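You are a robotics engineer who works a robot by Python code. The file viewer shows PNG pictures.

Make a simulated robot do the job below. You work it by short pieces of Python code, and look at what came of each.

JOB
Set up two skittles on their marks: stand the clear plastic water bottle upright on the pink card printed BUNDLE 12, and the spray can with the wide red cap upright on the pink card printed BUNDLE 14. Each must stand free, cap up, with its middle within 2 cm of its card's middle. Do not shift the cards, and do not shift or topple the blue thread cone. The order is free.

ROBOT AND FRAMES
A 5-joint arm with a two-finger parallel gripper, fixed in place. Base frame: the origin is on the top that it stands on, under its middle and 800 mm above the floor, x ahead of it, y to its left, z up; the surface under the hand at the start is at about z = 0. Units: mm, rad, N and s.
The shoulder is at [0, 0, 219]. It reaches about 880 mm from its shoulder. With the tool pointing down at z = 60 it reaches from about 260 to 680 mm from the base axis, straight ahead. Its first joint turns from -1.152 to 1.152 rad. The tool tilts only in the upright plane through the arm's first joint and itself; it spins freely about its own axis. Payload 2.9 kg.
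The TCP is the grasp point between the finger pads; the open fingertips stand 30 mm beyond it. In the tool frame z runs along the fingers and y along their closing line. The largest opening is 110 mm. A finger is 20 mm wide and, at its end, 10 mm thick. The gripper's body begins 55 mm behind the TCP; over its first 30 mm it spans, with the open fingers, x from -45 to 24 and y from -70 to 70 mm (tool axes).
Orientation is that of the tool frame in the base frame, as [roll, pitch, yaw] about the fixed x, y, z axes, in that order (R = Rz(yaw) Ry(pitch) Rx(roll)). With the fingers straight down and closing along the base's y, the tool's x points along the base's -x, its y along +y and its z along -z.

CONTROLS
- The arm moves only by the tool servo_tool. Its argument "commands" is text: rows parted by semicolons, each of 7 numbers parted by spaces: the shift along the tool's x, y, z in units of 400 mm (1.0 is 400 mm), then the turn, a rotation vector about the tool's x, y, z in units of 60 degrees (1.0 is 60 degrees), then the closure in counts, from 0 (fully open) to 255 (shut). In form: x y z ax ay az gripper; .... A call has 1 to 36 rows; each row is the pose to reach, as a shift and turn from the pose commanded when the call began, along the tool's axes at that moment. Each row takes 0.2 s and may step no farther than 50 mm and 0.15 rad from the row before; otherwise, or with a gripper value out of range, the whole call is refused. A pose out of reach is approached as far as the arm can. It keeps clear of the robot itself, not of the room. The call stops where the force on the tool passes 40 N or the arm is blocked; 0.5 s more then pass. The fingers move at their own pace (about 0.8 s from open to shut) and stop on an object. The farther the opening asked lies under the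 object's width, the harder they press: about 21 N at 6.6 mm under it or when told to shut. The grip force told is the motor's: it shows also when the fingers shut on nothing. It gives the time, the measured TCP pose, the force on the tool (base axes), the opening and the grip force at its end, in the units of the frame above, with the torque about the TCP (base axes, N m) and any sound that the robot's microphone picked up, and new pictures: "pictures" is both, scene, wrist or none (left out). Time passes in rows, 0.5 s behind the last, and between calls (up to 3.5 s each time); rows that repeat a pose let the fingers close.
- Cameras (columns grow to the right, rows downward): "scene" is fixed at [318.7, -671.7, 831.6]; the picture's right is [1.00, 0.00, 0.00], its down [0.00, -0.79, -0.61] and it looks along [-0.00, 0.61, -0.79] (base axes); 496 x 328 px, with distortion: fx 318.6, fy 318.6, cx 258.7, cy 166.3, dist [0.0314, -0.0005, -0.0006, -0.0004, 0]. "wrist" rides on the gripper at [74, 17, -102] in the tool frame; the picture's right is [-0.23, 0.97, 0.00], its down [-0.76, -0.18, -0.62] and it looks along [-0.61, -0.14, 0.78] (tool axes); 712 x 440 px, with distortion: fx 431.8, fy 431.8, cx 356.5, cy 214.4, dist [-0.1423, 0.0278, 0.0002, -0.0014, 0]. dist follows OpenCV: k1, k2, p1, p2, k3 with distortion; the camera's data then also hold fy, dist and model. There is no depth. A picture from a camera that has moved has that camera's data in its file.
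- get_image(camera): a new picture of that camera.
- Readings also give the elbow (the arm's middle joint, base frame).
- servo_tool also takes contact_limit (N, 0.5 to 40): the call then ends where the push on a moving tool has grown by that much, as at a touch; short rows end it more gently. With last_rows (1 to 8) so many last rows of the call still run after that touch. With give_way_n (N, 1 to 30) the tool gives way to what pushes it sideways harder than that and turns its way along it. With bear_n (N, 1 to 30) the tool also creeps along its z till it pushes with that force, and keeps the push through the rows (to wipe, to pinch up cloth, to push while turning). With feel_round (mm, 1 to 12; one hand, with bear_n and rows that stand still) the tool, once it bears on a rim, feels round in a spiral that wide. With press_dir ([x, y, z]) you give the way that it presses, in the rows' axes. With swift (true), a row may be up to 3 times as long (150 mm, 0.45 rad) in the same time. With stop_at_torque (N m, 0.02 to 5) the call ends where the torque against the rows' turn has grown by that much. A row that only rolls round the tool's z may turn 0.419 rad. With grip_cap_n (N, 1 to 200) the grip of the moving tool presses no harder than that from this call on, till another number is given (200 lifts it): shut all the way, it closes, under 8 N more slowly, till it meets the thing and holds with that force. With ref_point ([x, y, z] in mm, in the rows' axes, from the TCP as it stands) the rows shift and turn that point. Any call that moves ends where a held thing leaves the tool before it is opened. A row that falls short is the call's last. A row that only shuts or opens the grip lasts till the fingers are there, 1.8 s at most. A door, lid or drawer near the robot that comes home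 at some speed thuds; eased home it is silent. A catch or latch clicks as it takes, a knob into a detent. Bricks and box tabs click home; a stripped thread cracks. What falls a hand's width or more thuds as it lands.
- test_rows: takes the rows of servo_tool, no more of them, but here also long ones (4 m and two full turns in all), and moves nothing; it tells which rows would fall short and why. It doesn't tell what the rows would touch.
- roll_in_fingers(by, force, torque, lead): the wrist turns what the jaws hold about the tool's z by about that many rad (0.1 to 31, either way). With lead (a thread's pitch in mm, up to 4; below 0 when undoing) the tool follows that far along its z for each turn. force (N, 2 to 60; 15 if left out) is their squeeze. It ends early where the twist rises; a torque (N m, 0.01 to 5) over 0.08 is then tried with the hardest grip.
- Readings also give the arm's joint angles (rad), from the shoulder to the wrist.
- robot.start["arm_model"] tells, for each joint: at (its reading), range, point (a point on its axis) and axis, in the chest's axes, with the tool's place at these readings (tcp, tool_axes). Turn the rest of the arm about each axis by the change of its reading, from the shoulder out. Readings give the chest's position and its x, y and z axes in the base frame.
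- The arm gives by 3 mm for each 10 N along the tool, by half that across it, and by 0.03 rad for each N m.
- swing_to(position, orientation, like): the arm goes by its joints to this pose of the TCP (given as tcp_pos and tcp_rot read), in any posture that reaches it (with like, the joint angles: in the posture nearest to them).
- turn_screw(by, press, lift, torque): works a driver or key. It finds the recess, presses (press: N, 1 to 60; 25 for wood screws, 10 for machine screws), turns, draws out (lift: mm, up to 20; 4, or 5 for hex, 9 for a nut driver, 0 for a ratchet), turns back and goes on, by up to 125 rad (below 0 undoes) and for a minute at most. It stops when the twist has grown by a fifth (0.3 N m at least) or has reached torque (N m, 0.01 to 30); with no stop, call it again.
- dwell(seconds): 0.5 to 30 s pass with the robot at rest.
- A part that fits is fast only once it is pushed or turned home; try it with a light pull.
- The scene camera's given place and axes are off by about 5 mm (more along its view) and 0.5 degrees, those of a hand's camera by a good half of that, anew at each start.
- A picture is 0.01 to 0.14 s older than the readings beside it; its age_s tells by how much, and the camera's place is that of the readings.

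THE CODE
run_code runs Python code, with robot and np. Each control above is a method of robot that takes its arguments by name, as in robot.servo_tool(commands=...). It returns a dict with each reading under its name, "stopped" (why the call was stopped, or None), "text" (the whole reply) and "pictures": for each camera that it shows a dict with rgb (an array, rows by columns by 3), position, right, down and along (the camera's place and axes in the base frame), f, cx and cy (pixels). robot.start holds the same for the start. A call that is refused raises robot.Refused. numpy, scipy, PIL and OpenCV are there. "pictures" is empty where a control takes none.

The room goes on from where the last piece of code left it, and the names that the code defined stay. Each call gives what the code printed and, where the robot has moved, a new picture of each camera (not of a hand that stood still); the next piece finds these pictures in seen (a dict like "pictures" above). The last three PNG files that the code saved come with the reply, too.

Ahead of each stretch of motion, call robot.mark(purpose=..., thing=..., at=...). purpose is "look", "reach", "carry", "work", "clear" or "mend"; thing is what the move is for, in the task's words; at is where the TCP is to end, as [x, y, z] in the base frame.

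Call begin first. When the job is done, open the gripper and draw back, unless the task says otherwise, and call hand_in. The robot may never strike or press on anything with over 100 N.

Request:
begin()

```text
The code runs in /workdir/runs/start0.
time: 0.0
tcp_pos: [400.7, -13.9, 311.6]
tcp_rot: [3.141, 0.001, -3.142]
force: [-0.7, -1.0, 0.2]
ft_torque: [0.01, 0.01, -0.05]
opening: 109.9
gripper_force: 0.1
joint angles: [0.035, 0.098, 0.0, 1.679, 0.0, 1.365, -0.035]
elbow: [59.5, -1.3, 554.7]
chest position: [0.1, -0.5, 219.4]
chest axes: [[1.0, -0.0002, 0.0], [0.0002, 1.0, 0.0], [0.0, 0.0, 1.0]]
at 0 s; pictures: scene, wrist
```

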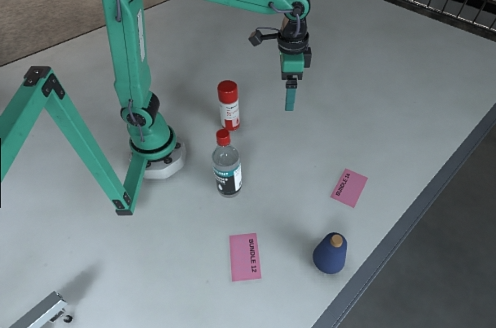

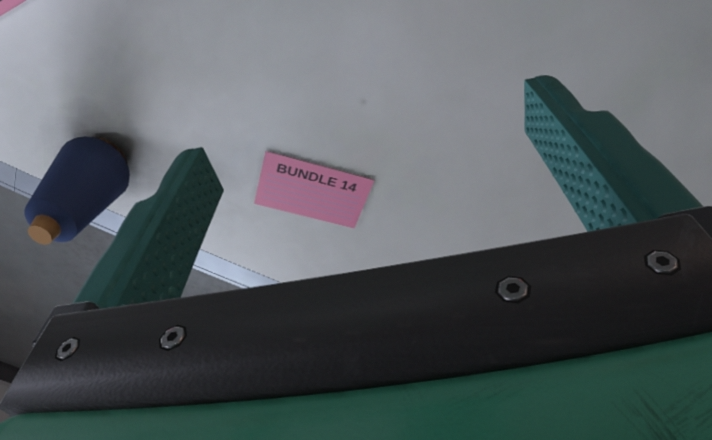

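```python
import cv2, json
from PIL import Image
S=robot.start
print({k:v for k,v in S.items() if k not in('pictures',)})
for c,p in S['pictures'].items():
    print(c,{k:v for k,v in p.items() if k!='rgb'})
sc=S['pictures']['scene']['rgb']
Image.fromarray(sc).resize((1488,984),Image.LANCZOS).save('sc.png')
Image.fromarray(sc[65:215,180:280]).resize((800,1200),Image.BICUBIC).save('sc_b.png')
Image.fromarray(sc[150:300,210:390]).resize((1260,1050),Image.BICUBIC).save('sc_c.png')
```

```text
{'stopped': None, 'text': 'time: 0.0\ntcp_pos: [400.7, -13.9, 311.6]\ntcp_rot: [3.141, 0.001, -3.142]\nforce: [-0.7, -1.0, 0.2]\nft_torque: [0.01, 0.01, -0.05]\nopening: 109.9\ngripper_force: 0.1\njoint angles: [0.035, 0.098, 0.0, 1.679, 0.0, 1.365, -0.035]\nelbow: [59.5, -1.3, 554.7]\nchest position: [0.1, -0.5, 219.4]\nchest axes: [[1.0, -0.0002, 0.0], [0.0002, 1.0, 0.0], [0.0, 0.0, 1.0]]', 'time': 0.0, 'tcp_pos': [400.7, -13.9, 311.6], 'tcp_rot': [3.141, 0.001, -3.142], 'force': [-0.7, -1.0, 0.2], 'ft_torque': [0.01, 0.01, -0.05], 'opening': 109.9, 'gripper_force': 0.1, 'joint angles': [0.035, 0.098, 0.0, 1.679, 0.0, 1.365, -0.035], 'elbow': [59.5, -1.3, 554.7], 'chest position': [0.1, -0.5, 219.4], 'chest axes': [[1.0, -0.0002, 0.0], [0.0002, 1.0, 0.0], [0.0, 0.0, 1.0]], 'arm_model': {'at': [0.03526, 0.09861, 0.0, 1.67866, 0.0, 1.36432, -0.03543], 'range': [[-1.11701, 1.11701], [-1.46608, 2.05949], [0.0, 0.0], [0.03491, 2.56563], [0.0, 0.0], [-1.8675, 2.16421], [-3.00197, 3.00197]], 'point': [[0.0, 0.0, -119.0], [0.0, 0.0, 0.0], [10.0, -0.4, 101.5], [62.4, -2.2, 335.5], [174.8, -6.2, 341.7], [400.9, -14.1, 294.3], [400.9, -14.1, 228.3]], 'axis': [[0.0, 0.0, -1.0], [0.0353, 0.9994, 0.0], [0.0, 0.0, 0.0], [0.0353, 0.9994, 0.0], [0.0, 0.0, 0.0], [0.0353, 0.9994, 0.0], [0.0001, 0.0, -1.0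]], 'slides': [False, False, False, False, False, False, False], 'tcp': [400.9, -14.1, 93.3], 'tool_axes': [[-1.0, -0.0001, -0.0001], [-0.0001, 1.0, 0.0], [0.0001, 0.0, -1.0]]}}
scene {'position': array([ 318.7, -671.7,  831.6]), 'right': array([1.    , 0.0016, 0.    ]), 'down': array([ 0.0012, -0.7921, -0.6103]), 'along': array([-0.0009,  0.6103, -0.7921]), 'f': 318.6, 'cx': 258.7, 'cy': 166.3, 'fy': 318.6, 'dist': array([ 0.0314, -0.0005, -0.0006, -0.0004,  0.    ]), 'model': 'radial', 'age_s': 0.046}
wrist {'position': array([328. ,   1.7, 414.1]), 'right': array([0.2277, 0.9737, 0.002 ]), 'down': array([ 0.7603, -0.1791,  0.6244]), 'along': array([ 0.6083, -0.1407, -0.7812]), 'f': 431.8, 'cx': 356.5, 'cy': 214.4, 'fy': 431.8, 'dist': array([-0.1423,  0.0278,  0.0002, -0.0014,  0.    ]), 'model': 'radial', 'age_s': 0.045}
at 0 s; pictures: sc.png, sc_b.png, sc_c.png
```

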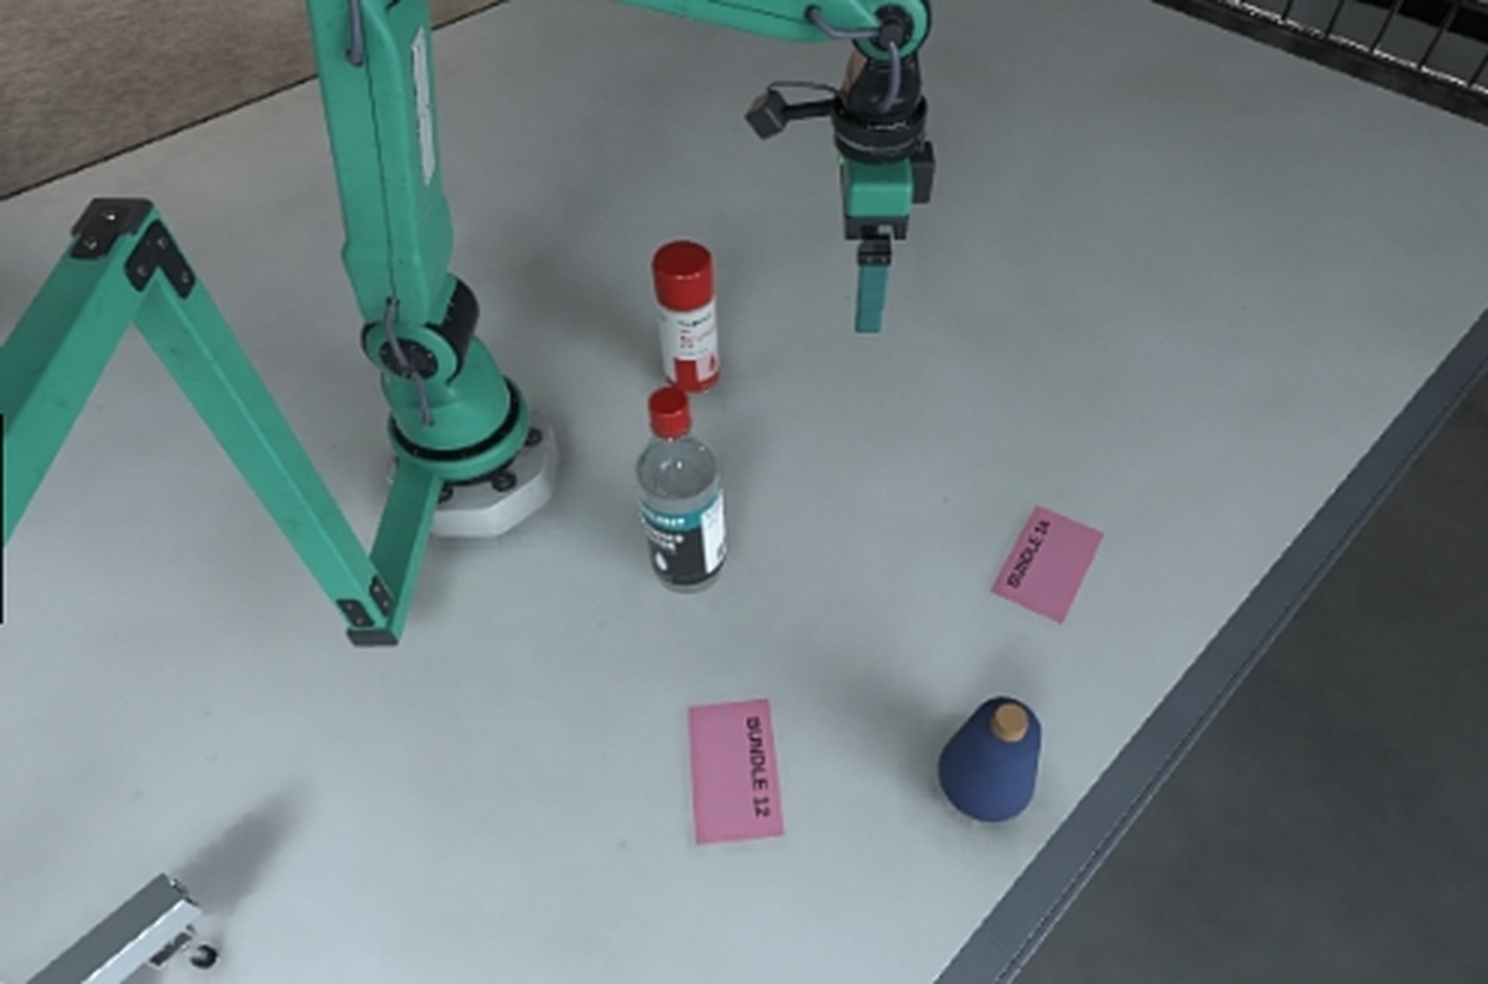

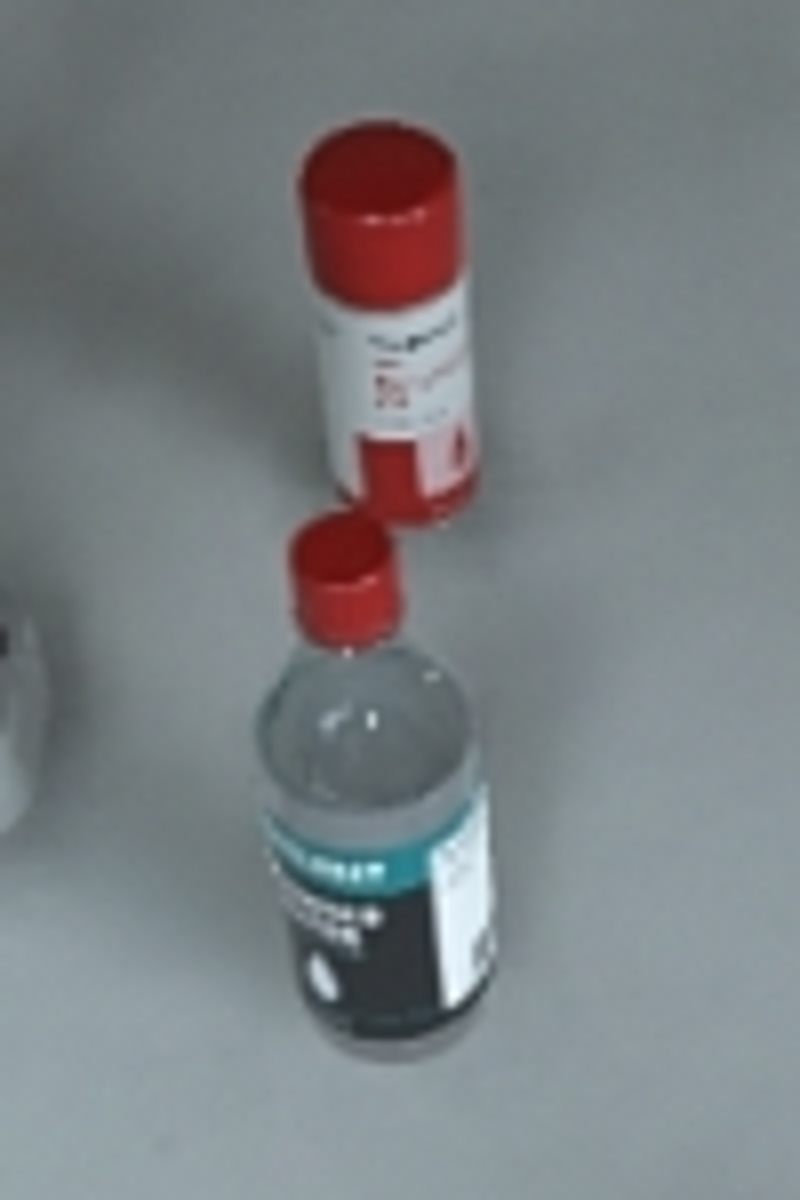

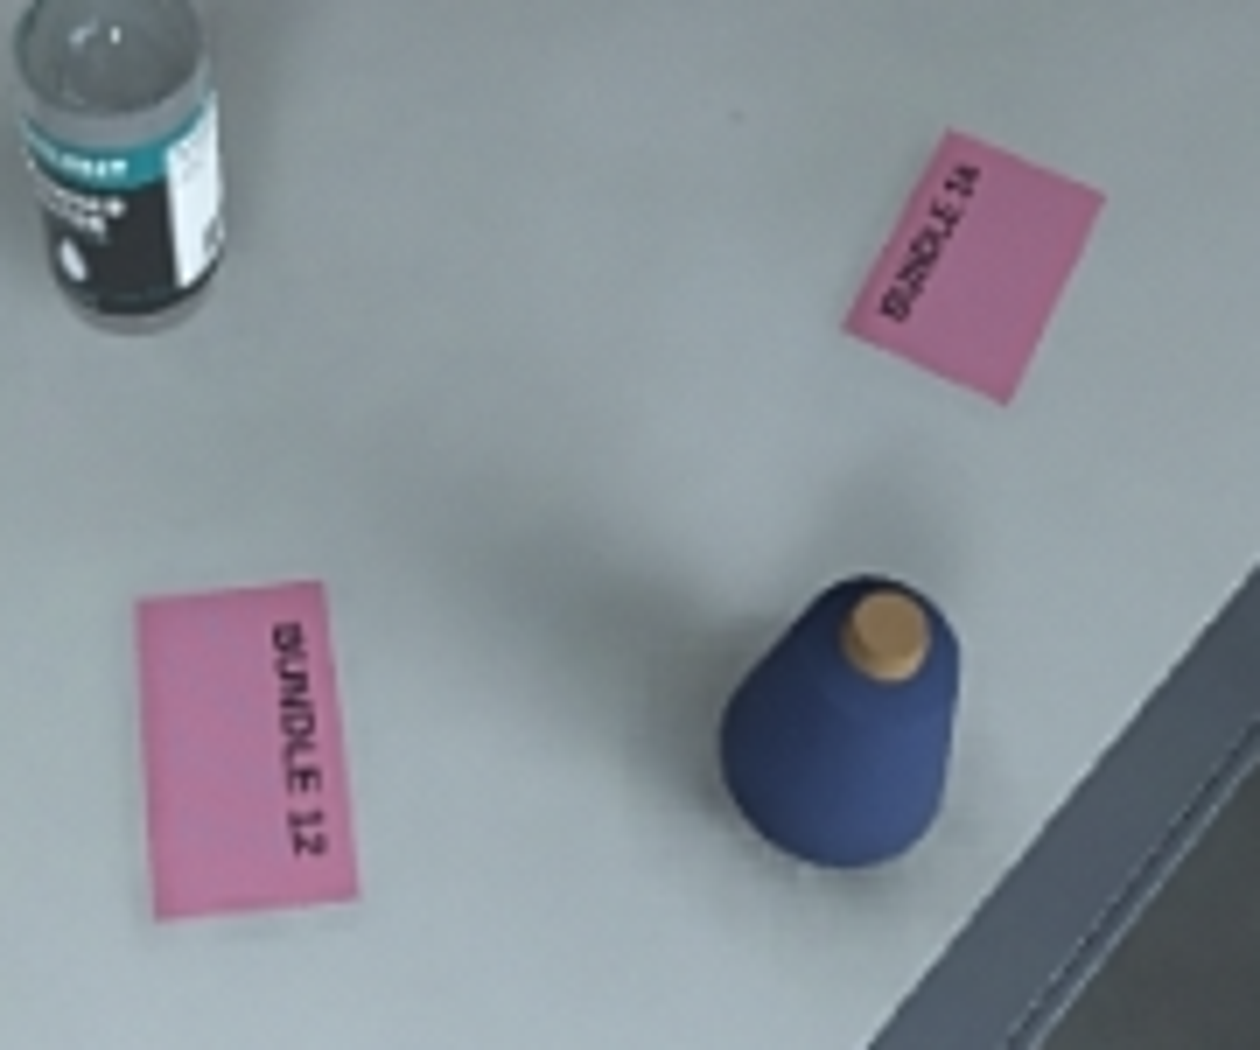

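```python
def K(p): return np.array([[p['f'],0,p['cx']],[0,p['fy'],p['cy']],[0,0,1]])
def Rc(p): return np.array([p['right'],p['down'],p['along']])
def ray(p,uv):
    n=cv2.undistortPointsIter(np.array([[uv]],float),K(p),np.array(p['dist'],float),None,None,(3,100,1e-9))[0,0]
    d=Rc(p).T@np.array([n[0],n[1],1]); return d/np.linalg.norm(d)
def onz(p,uv,z=0):
    d=ray(p,uv); o=np.array(p['position']); return o+d*(z-o[2])/d[2]
def proj(p,X):
    X=np.atleast_2d(np.array(X,float)); c=(X-p['position'])@Rc(p).T
    return cv2.projectPoints(c,np.zeros(3),np.zeros(3),K(p),np.array(p['dist'],float))[0][:,0]
ps=S['pictures']['scene']; pw=S['pictures']['wrist']
np.set_printoptions(precision=1,suppress=True)
def cc(u,v): return ((u+.5)/7+210-.5,(v+.5)/7+150-.5)
def cb(u,v): return ((u+.5)/8+180-.5,(v+.5)/8+65-.5)
c12=np.array([onz(ps,cc(*q)) for q in [(135,601),(324,580),(360,899),(154,922)]])
c14=np.array([onz(ps,cc(*q)) for q in [(948,127),(1107,196),(1008,406),(841,329)]])
for c in (c12,c14): print(c,c.mean(0),np.linalg.norm(c-np.roll(c,1,0),axis=1))
w14=np.array([onz(pw,q) for q in [(375.5,177),(355,228),(254,203),(266.5,150)]]);print(w14,w14.mean(0),np.linalg.norm(w14-np.roll(w14,1,0),axis=1))
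print('cone',onz(ps,cc(835,770)), onz(ps,cc(890,630),130))
print('bottle bottom front',onz(ps,cb(397,1063)),'can',onz(ps,cb(412,528)))
for z in (120,140,160,180,200,220): print(z,onz(ps,cb(343,546),z),onz(ps,cb(380,168),z))
Image.fromarray(pw['rgb']).resize((1424,880),Image.LANCZOS).save('w.png')
```

```text
[[ 234.  -277.2    0. ]
 [ 310.1 -267.9    0. ]
 [ 324.3 -395.9    0. ]
 [ 248.6 -404.2    0. ]] [ 279.2 -336.3    0. ] [127.9  76.6 128.7  76.1]
[[ 600.6  -36.4   -0. ]
 [ 666.4  -76.     0. ]
 [ 601.5 -186.3    0. ]
 [ 535.7 -147.8    0. ]] [ 601.1 -111.6   -0. ] [128.9  76.8 128.   76.2]
[[ 601.9  -39.1    0. ]
 [ 671.4  -79.7   -0. ]
 [ 604.8 -189.6    0. ]
 [ 538.9 -148.9    0. ]] [ 604.2 -114.3   -0. ] [126.6  80.5 128.4  77.4]
cone [ 506.3 -346.4    0. ] [ 502.  -348.8  130. ]
bottle bottom front [ 227.5 -151.5    0. ] can [217.9 131.4   0. ]
120 [206.6   5.9 120. ] [206.9 232.2 120. ]
140 [209.7 -13.1 140. ] [210.1 206.8 140. ]
160 [212.9 -32.1 160. ] [213.2 181.4 160. ]
180 [216.  -51.2 180. ] [216.3 156.  180. ]
200 [219.2 -70.2 200. ] [219.5 130.6 200. ]
220 [222.3 -89.3 220. ] [222.6 105.2 220. ]
at 0 s; pictures: w.png
```

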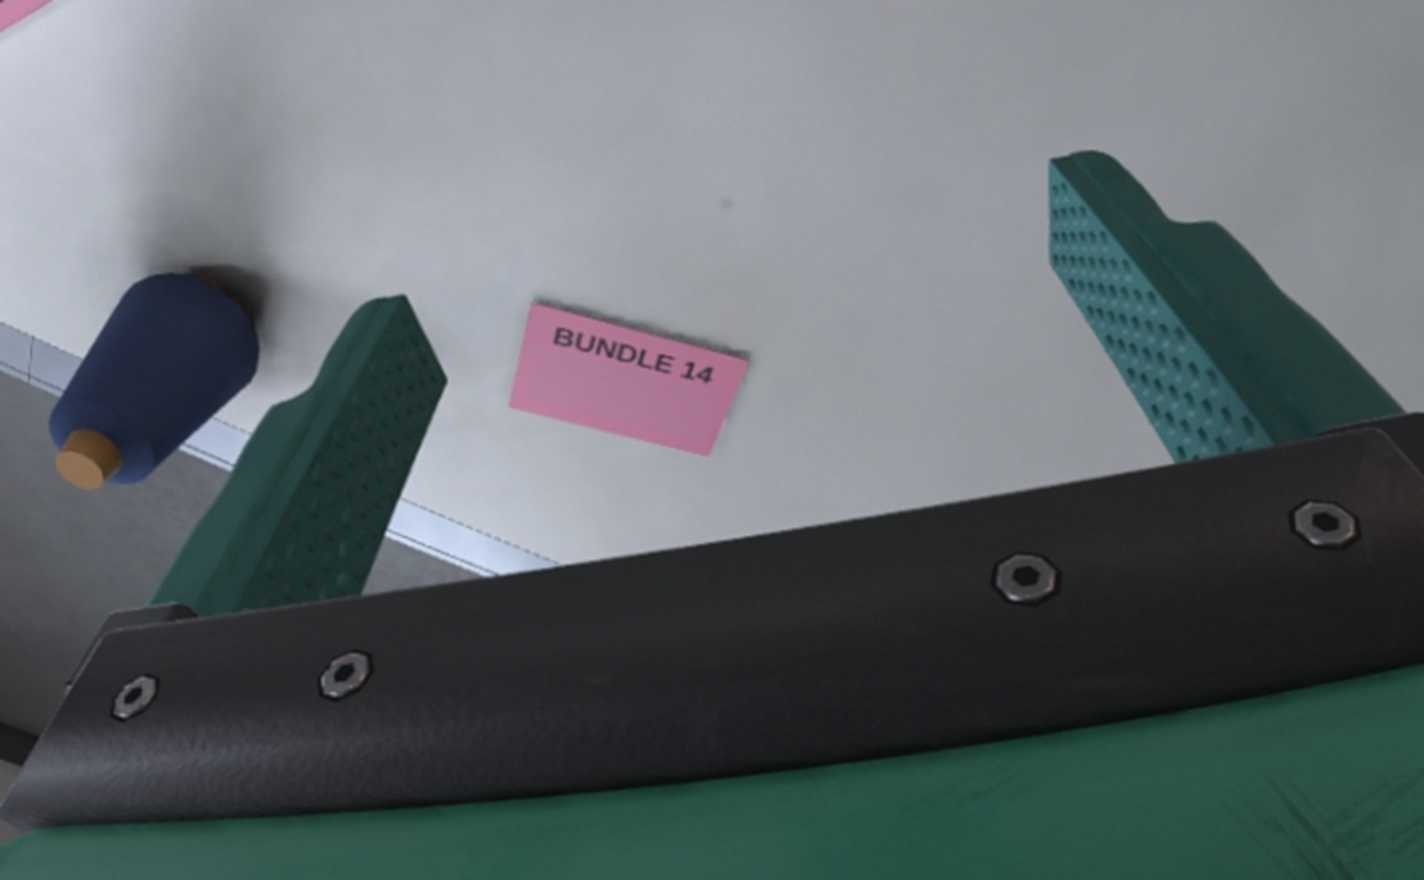

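```python
from scipy.optimize import least_squares
from scipy.spatial.transform import Rotation as Rot
th=np.linspace(0,2*np.pi,181)
def circ(x,y,z,r): return np.c_[x+r*np.cos(th),y+r*np.sin(th),np.full_like(th,z)]
def dcirc(p,uv,*c):
    P=proj(p,circ(*c)).astype(np.float32)
    return cv2.pointPolygonTest(P*100,(float(uv[0]*100),float(uv[1]*100)),True)/100
can_top=[(301,175),(458,165),(380,121),(390,219),(325,136),(435,133),(420,213)]
can_bot=[(412,528),(450,519),(478,488),(345,500)]
def f(v):
    x,y,h,r=v
    return [dcirc(ps,cb(*q),x,y,h,r) for q in can_top]+[dcirc(ps,cb(*q),x,y,1,r) for q in can_bot]
r=least_squares(f,[214,164,175,32],diff_step=1e-3);print(r.x,r.fun);can=r.x
b_top=[(290,550),(396,545),(345,510),(345,584),(310,519),(378,520)]
b_bot=[(397,1064),(440,1054),(350,1056),(320,1030),(475,1025)]
def f(v):
    x,y,h,r,R=v
    return [dcirc(ps,cb(*q),x,y,h,r) for q in b_top]+[dcirc(ps,cb(*q),x,y,3,R) for q in b_bot]
r=least_squares(f,[222,-120,245,16,33],diff_step=1e-3);print(r.x,r.fun);bot=r.x
def overlay(p,box,s,curves,name):
    x0,y0,x1,y1=box
    im=np.array(Image.fromarray(p['rgb'][y0:y1,x0:x1]).resize(((x1-x0)*s,(y1-y0)*s),Image.BICUBIC))
    for C in curves:
        P=(proj(p,C)+.5-[x0,y0])*s-.5
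        cv2.polylines(im,[np.round(P).astype(np.int32)],False,(255,255,0),1,cv2.LINE_AA)
    Image.fromarray(im).save(name)
overlay(ps,(180,65,280,215),8,[circ(*can),circ(can[0],can[1],0,can[3]),circ(can[0],can[1],can[2]-50,can[3]),circ(*bot[:4]),circ(bot[0],bot[1],bot[2]-25,bot[3]),circ(bot[0],bot[1],3,bot[4]),circ(bot[0],bot[1],160,36),circ(bot[0],bot[1],25,36)],'o.png')
```

```text
[215.4 161.4 174.9  31.6] [ 0.   0.   0.1  0.1 -0.   0.  -0.1  0.1 -0.1 -0.1 -0.1]
[ 226.7 -118.5  250.2   16.2   35.5] [ 0.  -0.3  0.   0.1 -0.   0.1  0.   0.  -0.2 -0.   0.1]
at 0 s; pictures: o.png
```

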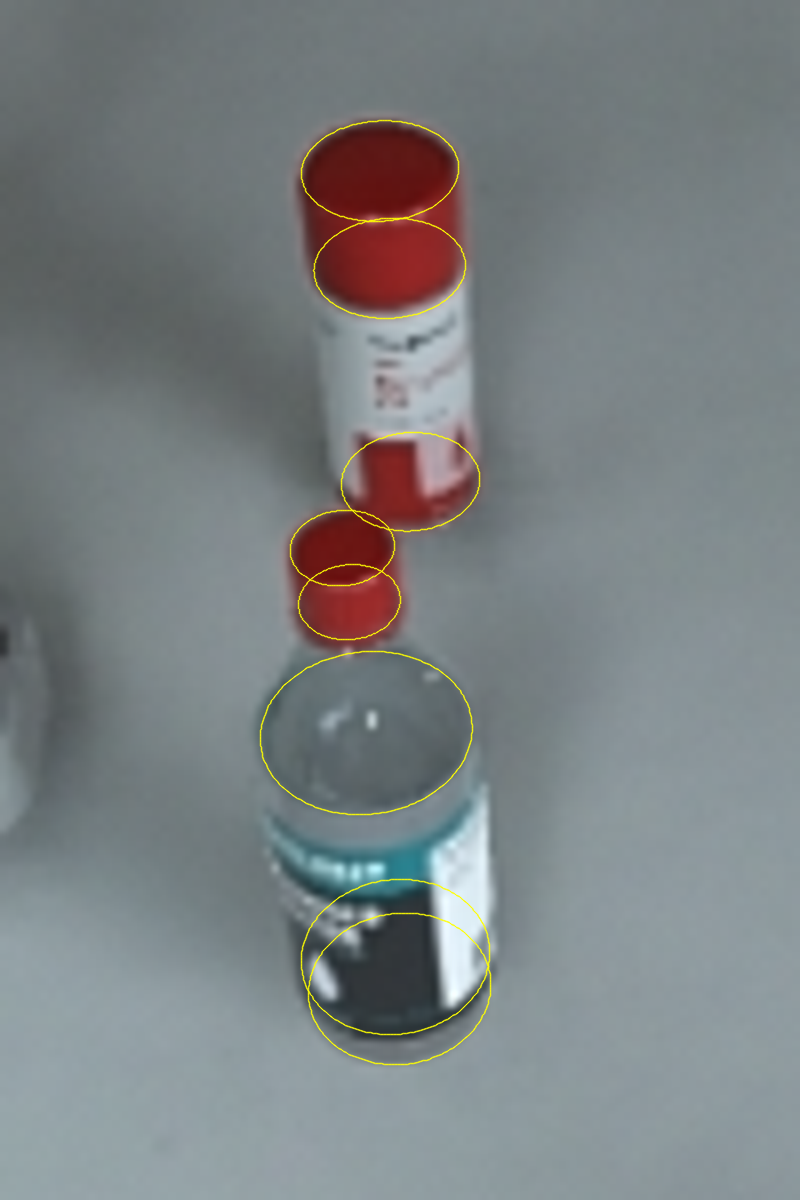

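```python
R0=np.diag([-1.,1,-1])
cur=dict(p=np.array(S['tcp_pos']),R=R0.copy())
def rows(P,G,Rs=None):
    out=[]
    for i,p in enumerate(P):
        d=cur['R'].T@(np.array(p)-cur['p'])/400
        a=np.zeros(3) if Rs is None else Rot.from_matrix(cur['R'].T@Rs[i]).as_rotvec()/(np.pi/3)
        g=G if np.isscalar(G) else G[i]
        out.append(' '.join('%.5f'%v for v in (*d,*a))+' %d'%round(g))
    return '; '.join(out)
P=[(226,-118,312),(226,-118,232),(226,-118,290),(279,-336,290),(279,-336,232),(279,-336,320),(300,-80,290),(215,162,240),(215,162,130),(215,162,190),(602,-113,190),(602,-113,130),(602,-113,240),(450,-60,300)]
print(robot.test_rows(commands=rows(P,0))['text'])
```

```text
every row is in reach
at 0 s; pictures: scene, wrist
```

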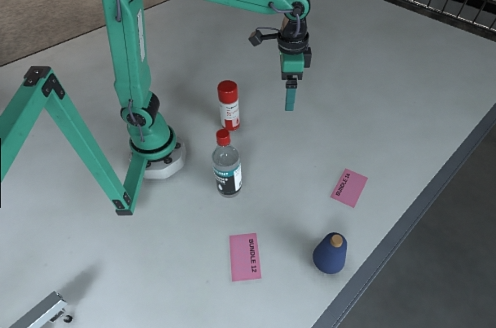

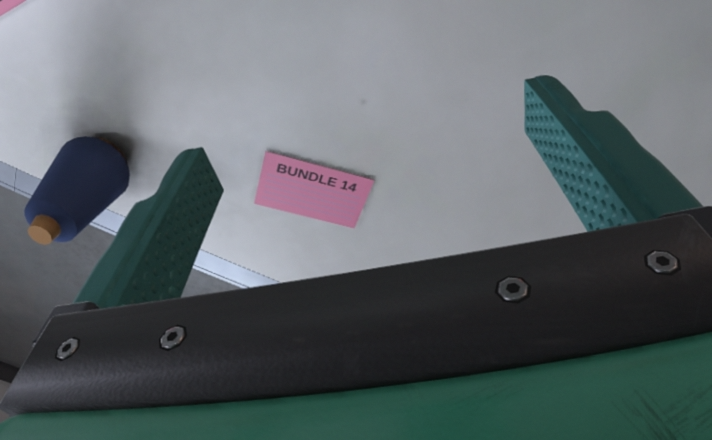

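```python
from scipy.interpolate import BSpline
def path(ctrl,n):
    C=np.array([cur['p']]+[np.array(c,float) for c in ctrl]);k=min(2,len(C)-1)
    t=np.r_[[0]*k,np.linspace(0,1,len(C)-k+1),[1]*k]
    D=BSpline(t,C,k)(np.linspace(0,1,600));s=np.r_[0,np.cumsum(np.linalg.norm(np.diff(D,axis=0),axis=1))]
    u=(1-np.cos(np.pi*np.arange(1,n+1)/n))/2
    return np.c_[[np.interp(u*s[-1],s,D[:,i]) for i in range(3)]].T,u
cur['g']=0
def go(ctrl,n,g=None,dyaw=0,**kw):
    P,u=path(ctrl,n); g=cur['g'] if g is None else g
    G=cur['g']+(g-cur['g'])*u
    Rs=[Rot.from_euler('z',dyaw*a).as_matrix()@cur['R'] for a in u]
    r=robot.servo_tool(commands=rows(P,G,Rs),**kw)
    cur.update(p=P[-1] if not r['stopped'] else np.array(r['tcp_pos']),R=Rs[-1],g=g)
    print(r['text']);return r
robot.mark(purpose='reach',thing='clear plastic water bottle',at=[226,-118,305])
r=go([(226,-118,305)],9,g=60)
```

```text
time: 2.3
tcp_pos: [226.1, -117.1, 306.2]
tcp_rot: [-3.141, 0.002, -3.14]
force: [-0.9, 0.0, 0.1]
ft_torque: [-0.02, 0.0, 0.01]
opening: 84.1
gripper_force: 0.0
joint angles: [0.48, -0.335, 0.0, 2.117, 0.0, 1.358, -0.48]
elbow: [-72.2, 39.1, 550.8]
joints allow a turn about the tool's z of: [3.491, -2.443]
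chest position: [0.1, -0.5, 219.4]
chest axes: [[1.0, 0.0, 0.0], [0.0, 1.0, 0.0], [0.0, 0.0, 1.0]]
at 2 s; pictures: scene, wrist
```

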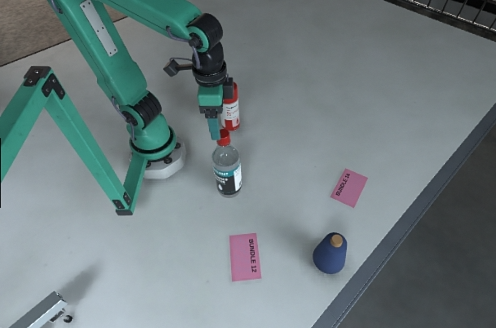

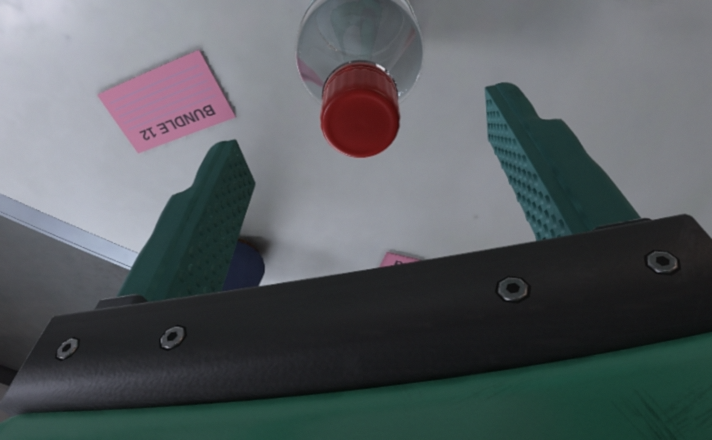

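```python
w1=seen['wrist'];s1=seen['scene']
print({k:v for k,v in w1.items() if k!='rgb'})
def tri(obs):
    A=np.zeros((3,3));b=np.zeros(3)
    for p,uv in obs:
        d=ray(p,uv);M=np.eye(3)-np.outer(d,d);A+=M;b+=M@p['position']
    X=np.linalg.solve(A,b);return X,[proj(p,X)[0]-uv for p,uv in obs]
X,e=tri([(ps,cb(343,547)),(w1,(360,123.5))]);print(X,e)
w12=np.array([onz(w1,q) for q in [(97.5,94),(200,49.5),(236,117),(138,153.5)]]);print(w12,w12.mean(0),np.linalg.norm(w12-np.roll(w12,1,0),axis=1))
T=np.array(r['tcp_pos'])
def fing(T,o): return [T+np.array([[-10,s*o/2,30],[-10,s*o/2,-30],[10,s*o/2,-30],[10,s*o/2,30]]) for s in(1,-1)]
overlay(w1,(180,0,540,240),4,[circ(*X,16.3),circ(X[0],X[1],X[2]-27,16.5),circ(X[0],X[1],165,38)]+fing(T,84.1),'o.png')
overlay(s1,(180,65,280,215),8,[circ(*X,16.3),circ(X[0],X[1],3,35.5)]+fing(T,84.1),'o2.png')
```

```text
{'position': array([ 152. , -101. ,  410.3]), 'right': array([ 0.2,  1. , -0. ]), 'down': array([ 0.8, -0.2,  0.6]), 'along': array([ 0.6, -0.1, -0.8]), 'f': 431.8, 'cx': 356.5, 'cy': 214.4, 'fy': 431.8, 'dist': array([-0.1,  0. ,  0. , -0. ,  0. ]), 'model': 'radial', 'age_s': 0.016}
[ 228.5 -118.5  251.6] [array([ 0.5, -0.4]), array([-2.6, -3. ])]
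[[ 253.3 -403.7    0. ]
 [ 240.2 -276.3   -0. ]
 [ 316.3 -269.     0. ]
 [ 330.2 -396.9    0. ]] [ 285.  -336.5   -0. ] [ 77.2 128.   76.4 128.6]
at 2 s; pictures: o.png, o2.png
```

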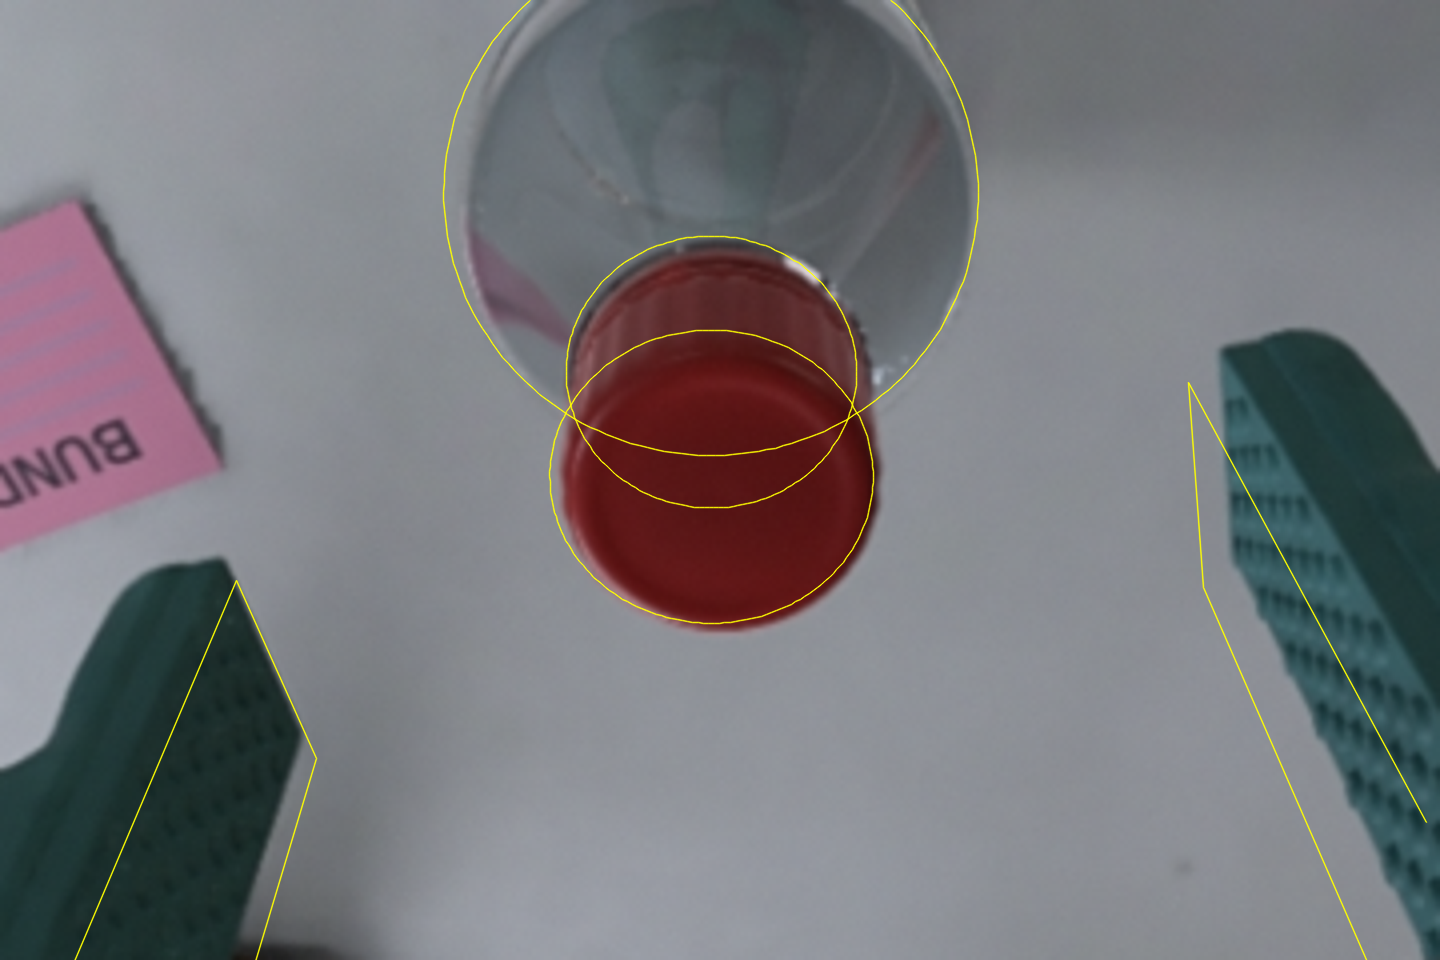

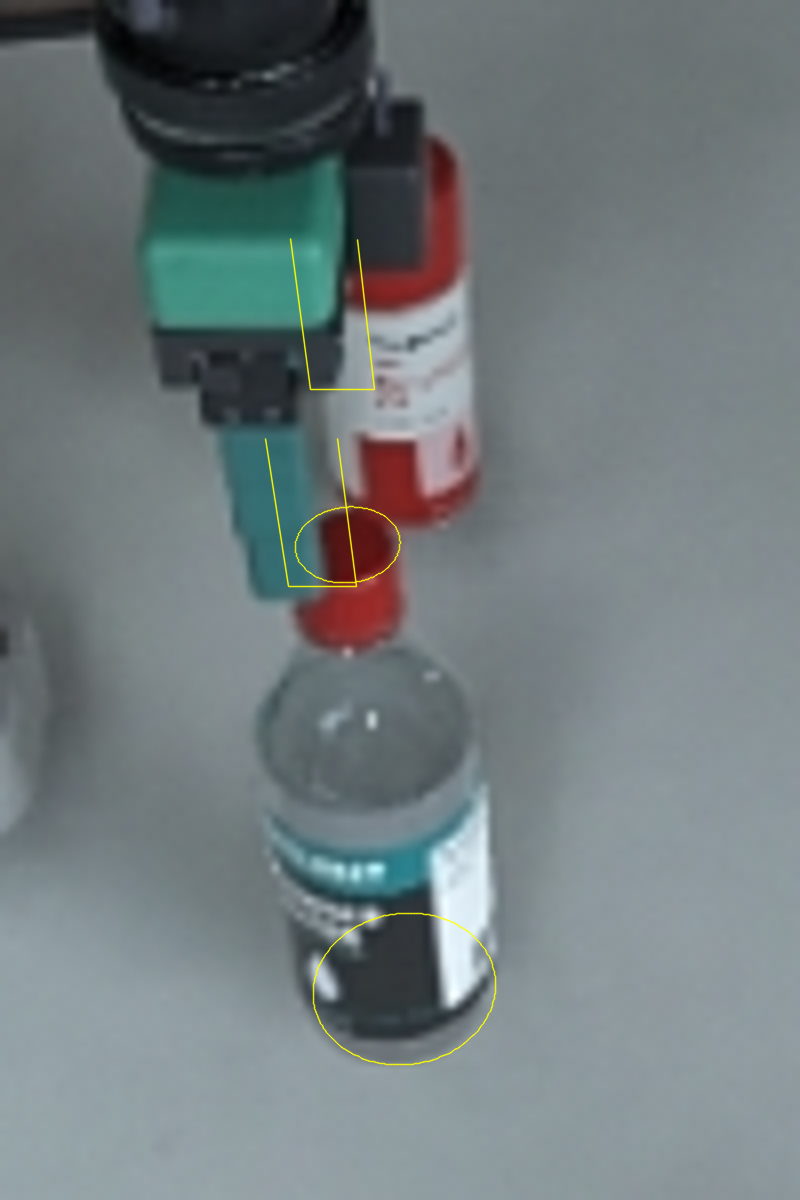

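```python
def crop(p,box,s):
    x0,y0,x1,y1=box
    return np.array(Image.fromarray(p['rgb'][y0:y1,x0:x1]).resize(((x1-x0)*s,(y1-y0)*s),Image.BICUBIC))
Image.fromarray(np.hstack([crop(ps,(270,60,320,120),14),crop(s1,(190,95,240,155),14)])).save('a.png')
Image.fromarray(np.vstack([np.hstack([crop(pw,(160,135,240,205),8),crop(pw,(500,65,580,135),8)]),np.hstack([crop(w1,(195,130,275,200),8),crop(w1,(460,75,540,145),8)])])).save('b.png')
Image.fromarray(np.hstack([crop(w1,(85,35,250,165),5),crop(pw,(240,125,390,255),5)])).save('c.png')
```

```text
at 2 s; pictures: a.png, b.png, c.png
```

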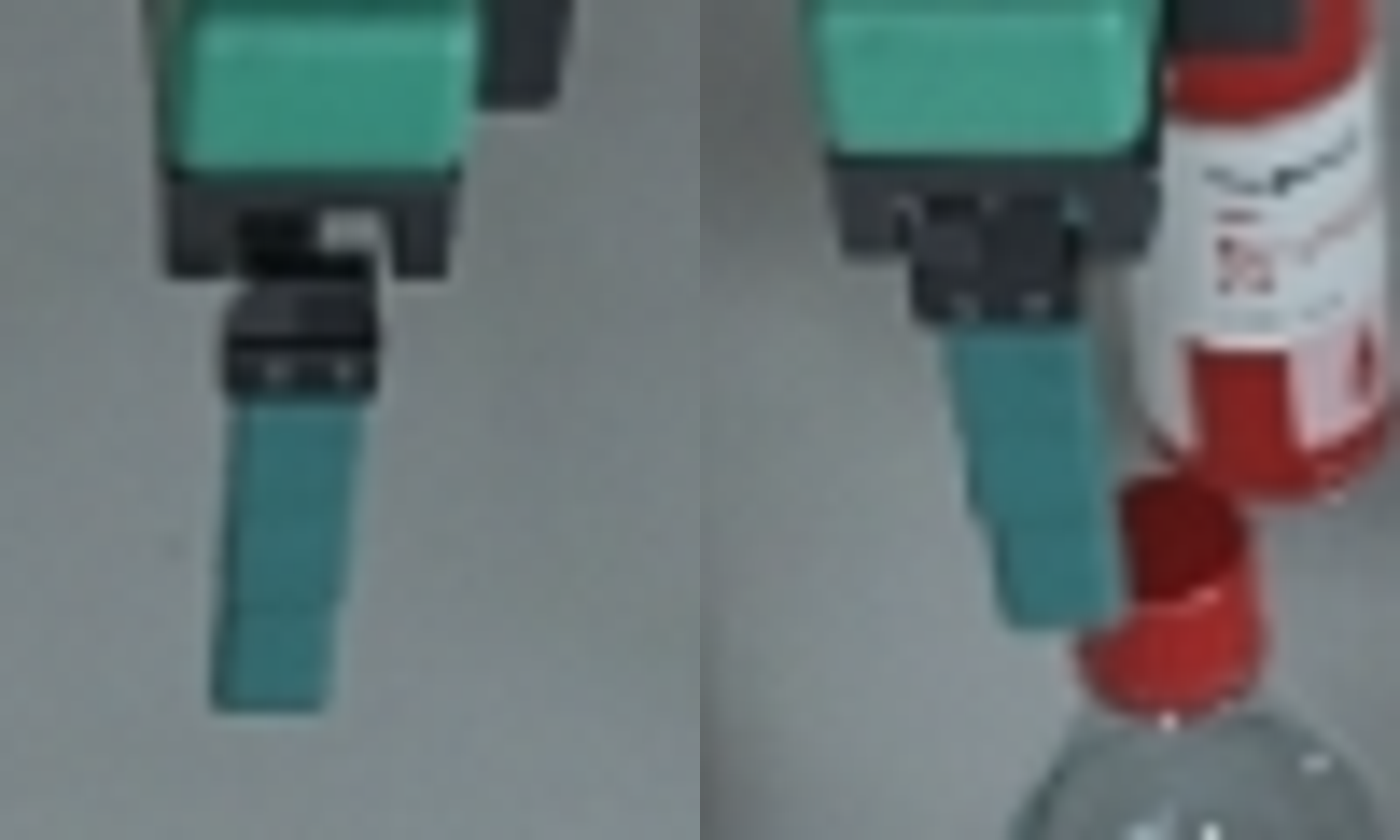

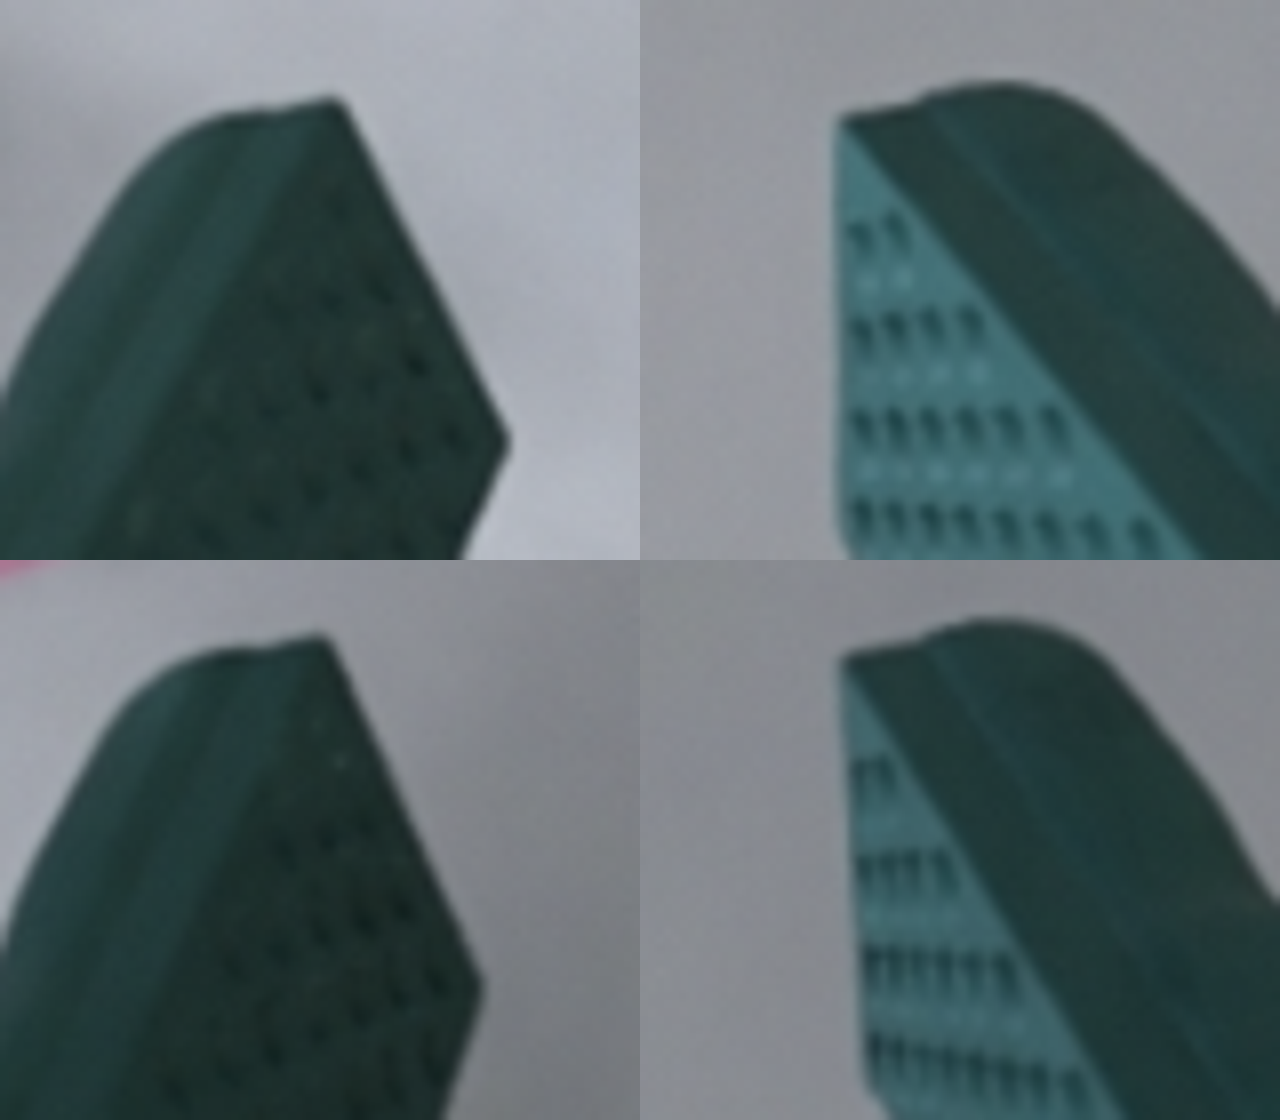

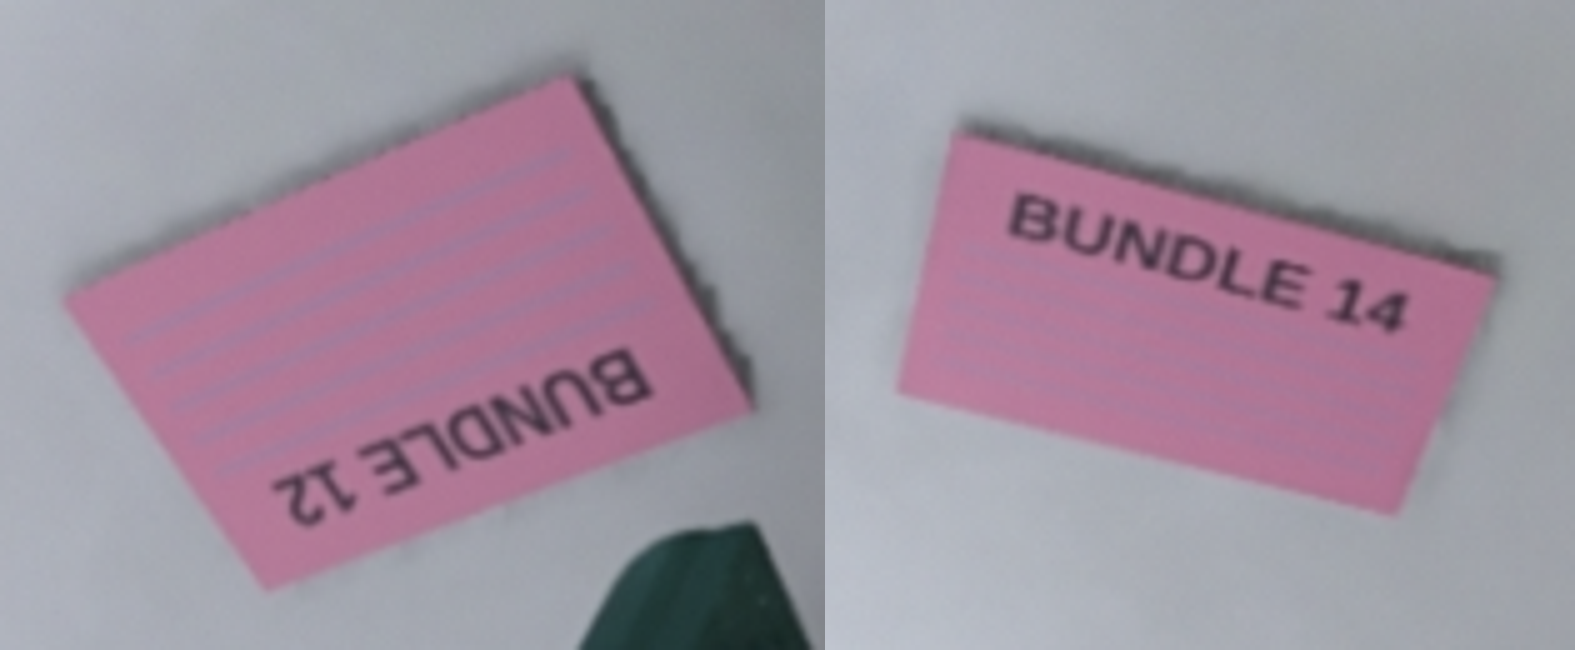

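```python
def un(u,v,x0,y0,s): return np.array([(u+.5)/s+x0-.5,(v+.5)/s+y0-.5])
def adj(p,v):
    R=Rc(p);q=dict(p);q['position']=p['position']+R.T@v[:3]
    R2=Rot.from_rotvec(v[3:6]/1000).as_matrix()@R
    q['right'],q['down'],q['along']=R2;return q
T0=np.array(S['tcp_pos']);T1=T.copy()
RT0=Rot.from_euler('xyz',S['tcp_rot']).as_matrix();RT1=Rot.from_euler('xyz',r['tcp_rot']).as_matrix()
s12=[cc(*q) for q in [(135,601),(324,580),(360,899),(154,922)]]
s14=[cc(*q) for q in [(948,127),(1107,196),(1008,406),(841,329)]]
q12=[un(*q,85,35,5) for q in [(571,72),(756,410),(267,595),(63,298)]]
q14=[un(q[0]-825,q[1],240,125,5) for q in [(1500,276),(1398,518),(896,392),(954,129)]]
f0=[un(340,95,160,135,8),un(513,442,160,135,8),un(836-640,118,500,65,8),un(838-640,532,500,65,8)]
f1=[un(327,632-560,195,130,8),un(487,987-560,195,130,8),un(838-640,657-560,460,75,8),un(866-640,1088-560,460,75,8)]
capw=[un(*q,180,0,4) for q in [(722,631),(564,485),(879,480),(610,590),(838,583)]]
def res(v,show=False):
    a,b=v[:6],v[6:12];fl,fo,zt=v[12:15];cap=v[15:19];C12=v[19:27].reshape(4,2);C14=v[27:35].reshape(4,2);cone=v[35:38];sp=v[38:40];Rb=v[40]
    A=adj(ps,a);W0=adj(pw,b);W1=adj(w1,b);o={}
    o['prior']=np.r_[a/[5,5,8,9,9,9],b/[3,3,4,5,5,5],(fl-30)/1,fo/1.5,zt/1.5,(Rb-33)/3]
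    Z=lambda C:np.c_[C,np.full(len(C),zt)]
    o['cards']=np.r_[(proj(A,Z(C12))-s12).ravel()/.3,(proj(A,Z(C14))-s14).ravel()/.3,(proj(W1,Z(C12))-q12).ravel()/.8,(proj(W0,Z(C14))-q14).ravel()/.8]
    tips=lambda T,R,op:T+np.array([[10,-op/2-fo,fl],[-10,-op/2-fo,fl],[10,op/2+fo,fl],[-10,op/2+fo,fl]])@R.T
    o['tipw']=np.r_[(proj(W0,tips(T0,RT0,109.9))-f0).ravel(),(proj(W1,tips(T1,RT1,84.1))-f1).ravel()]/2
    o['tips']=np.r_[(proj(A,T0+[0,-55-fo-8,-fl])[0]-un(267,714,270,60,14))/[.4,1],(proj(A,T1+[0,-42-fo-8,-fl])[0]-un(1066-700,632,190,95,14))/[.4,1]]
    o['cap']=np.r_[[dcirc(A,cb(*q),*cap)/.4 for q in b_top],[dcirc(W1,q,*cap)/1 for q in capw],[dcirc(A,cb(*q),cap[0],cap[1],3,Rb)/.6 for q in b_bot]]
    o['cone']=np.r_[(proj(A,cone)[0]-cc(891,627))/.4,(proj(W0,cone)[0]-un(80,468,0,0,2))/1.2]
    o['sp']=np.r_[(proj(A,[*sp,zt])[0]-cc(736,116))/.4,(proj(W0,[*sp,zt])[0]-un(727,203,0,0,2))/1,(proj(W1,[*sp,zt])[0]-[476,216.5])/1.2]
    if show:
        for k in o: print(k,o[k])
    return np.concatenate(list(o.values()))
def jac(f,h=.1):
    return lambda v:np.array([(f(v+h*e)-f(v-h*e))/(2*h) for e in np.eye(len(v))]).T
v0=np.r_[np.zeros(12),30,0,0,232,-118,248,16,c12[:,:2].ravel(),c14[:,:2].ravel(),502,-348,130,500,-30,34]
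sol=least_squares(res,v0,jac(res));v=sol.x;res(v,True)
sd=np.sqrt(np.diag(np.linalg.inv(sol.jac.T@sol.jac)))
print('scene',v[:6],'wrist',v[6:12],v[12:15]);print('cap',v[15:19],sd[15:19]);C12=v[19:27].reshape(4,2);C14=v[27:35].reshape(4,2)
for C in(C12,C14):print(C.mean(0),np.linalg.norm(C-np.roll(C,1,0),axis=1))
print('cone',v[35:38],v[40])
A=adj(ps,v[:6])
def f(u):
    x,y,h,r=u
    return np.array([dcirc(A,cb(*q),x,y,h,r) for q in can_top]+[dcirc(A,cb(*q),x,y,1,r) for q in can_bot])
can=least_squares(f,can,jac(f)).x;print('can',can)
print(RT0.T@(pw['position']-T0),RT1.T@(w1['position']-T1))
```

```text
prior [ 0.9  0.7  0.7 -0.1 -0.5 -0.3 -0.3  0.7  0.5 -0.1 -0.2  0.4 -0.   0.7
  0.4  0.9]
cards [-0.2 -0.3  0.2  0.   0.8  0.2 -0.   0.  -0.   0.2  0.3  0.2 -0.2  0.2
 -0.4 -0.2 -0.2  0.3 -0.  -0.2 -0.  -1.   0.1  0.   0.2 -0.   0.2 -0.5
  0.2  0.2 -0.2  0.6]
tipw [-0.5 -0.4 -0.2  0.3  0.1 -0.9  0.3  0.2  0.4  0.2  0.5  0.7 -0.4  0.3
 -0.4 -0.4]
tips [ 0.4  0.4  0.4 -0.3]
cap [ 0.3 -0.5  0.   0.7 -0.1  0.3  0.1 -0.2 -0.3 -0.   0.3 -0.2 -0.3 -0.3
  0.2 -0. ]
cone [-0.3  0.1  0.2  0.4]
sp [-0.1 -0.6 -0.2  0.  -0.2  0.2]
scene [ 4.3  3.6  5.9 -0.9 -4.4 -2.9] wrist [-0.8  2.1  2.  -0.7 -1.1  2.1] [30.   1.1  0.6]
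cap [ 235.2 -119.7  246.5   16.4] [0.7 0.4 1.4 0.3]
[ 287.1 -337.5] [127.1  76.3 127.8  76. ]
[ 607.2 -116. ] [127.8  76.4 127.3  76. ]
cone [ 508.1 -349.4  128.3] 35.82139995960878
can [225.9 157.1 173.6  31.3]
[  72.6   15.6 -102.6] [  73.9   16.2 -104.3]
at 2 s; pictures: none, as the robot has not moved
```

```python
cal=v.copy()
robot.mark(purpose='reach',thing='clear plastic water bottle',at=[235,-119.7,247])
r=go([(235,-119.7,290),(235,-119.7,247)],6,g=120,pictures='both')
w2=adj(r['pictures']['wrist'],cal[6:12]);s2=adj(r['pictures']['scene'],cal[:6]);T=np.array(r['tcp_pos'])
overlay(w2,(200,60,560,300),4,[circ(T[0],T[1],246.5,16.4)]+fing(T,r['opening']+2),'o.png')
overlay(s2,(180,85,280,215),8,[circ(*cal[15:19])],'o2.png')
```

```text
time: 4.3
tcp_pos: [234.9, -119.0, 247.7]
tcp_rot: [3.141, 0.001, -3.142]
force: [0.6, -0.3, -0.2]
ft_torque: [0.0, 0.01, -0.03]
opening: 56.9
gripper_force: 0.0
joint angles: [0.469, -0.265, 0.0, 2.238, 0.0, 1.168, -0.469]
elbow: [-54.7, 28.2, 554.9]
joints allow a turn about the tool's z of: [3.316, -2.443]
chest position: [0.1, -0.5, 219.4]
chest axes: [[1.0, 0.0, 0.0], [0.0, 1.0, 0.0], [0.0, 0.0, 1.0]]
at 4 s; pictures: scene, wrist, o.png, o2.png
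```

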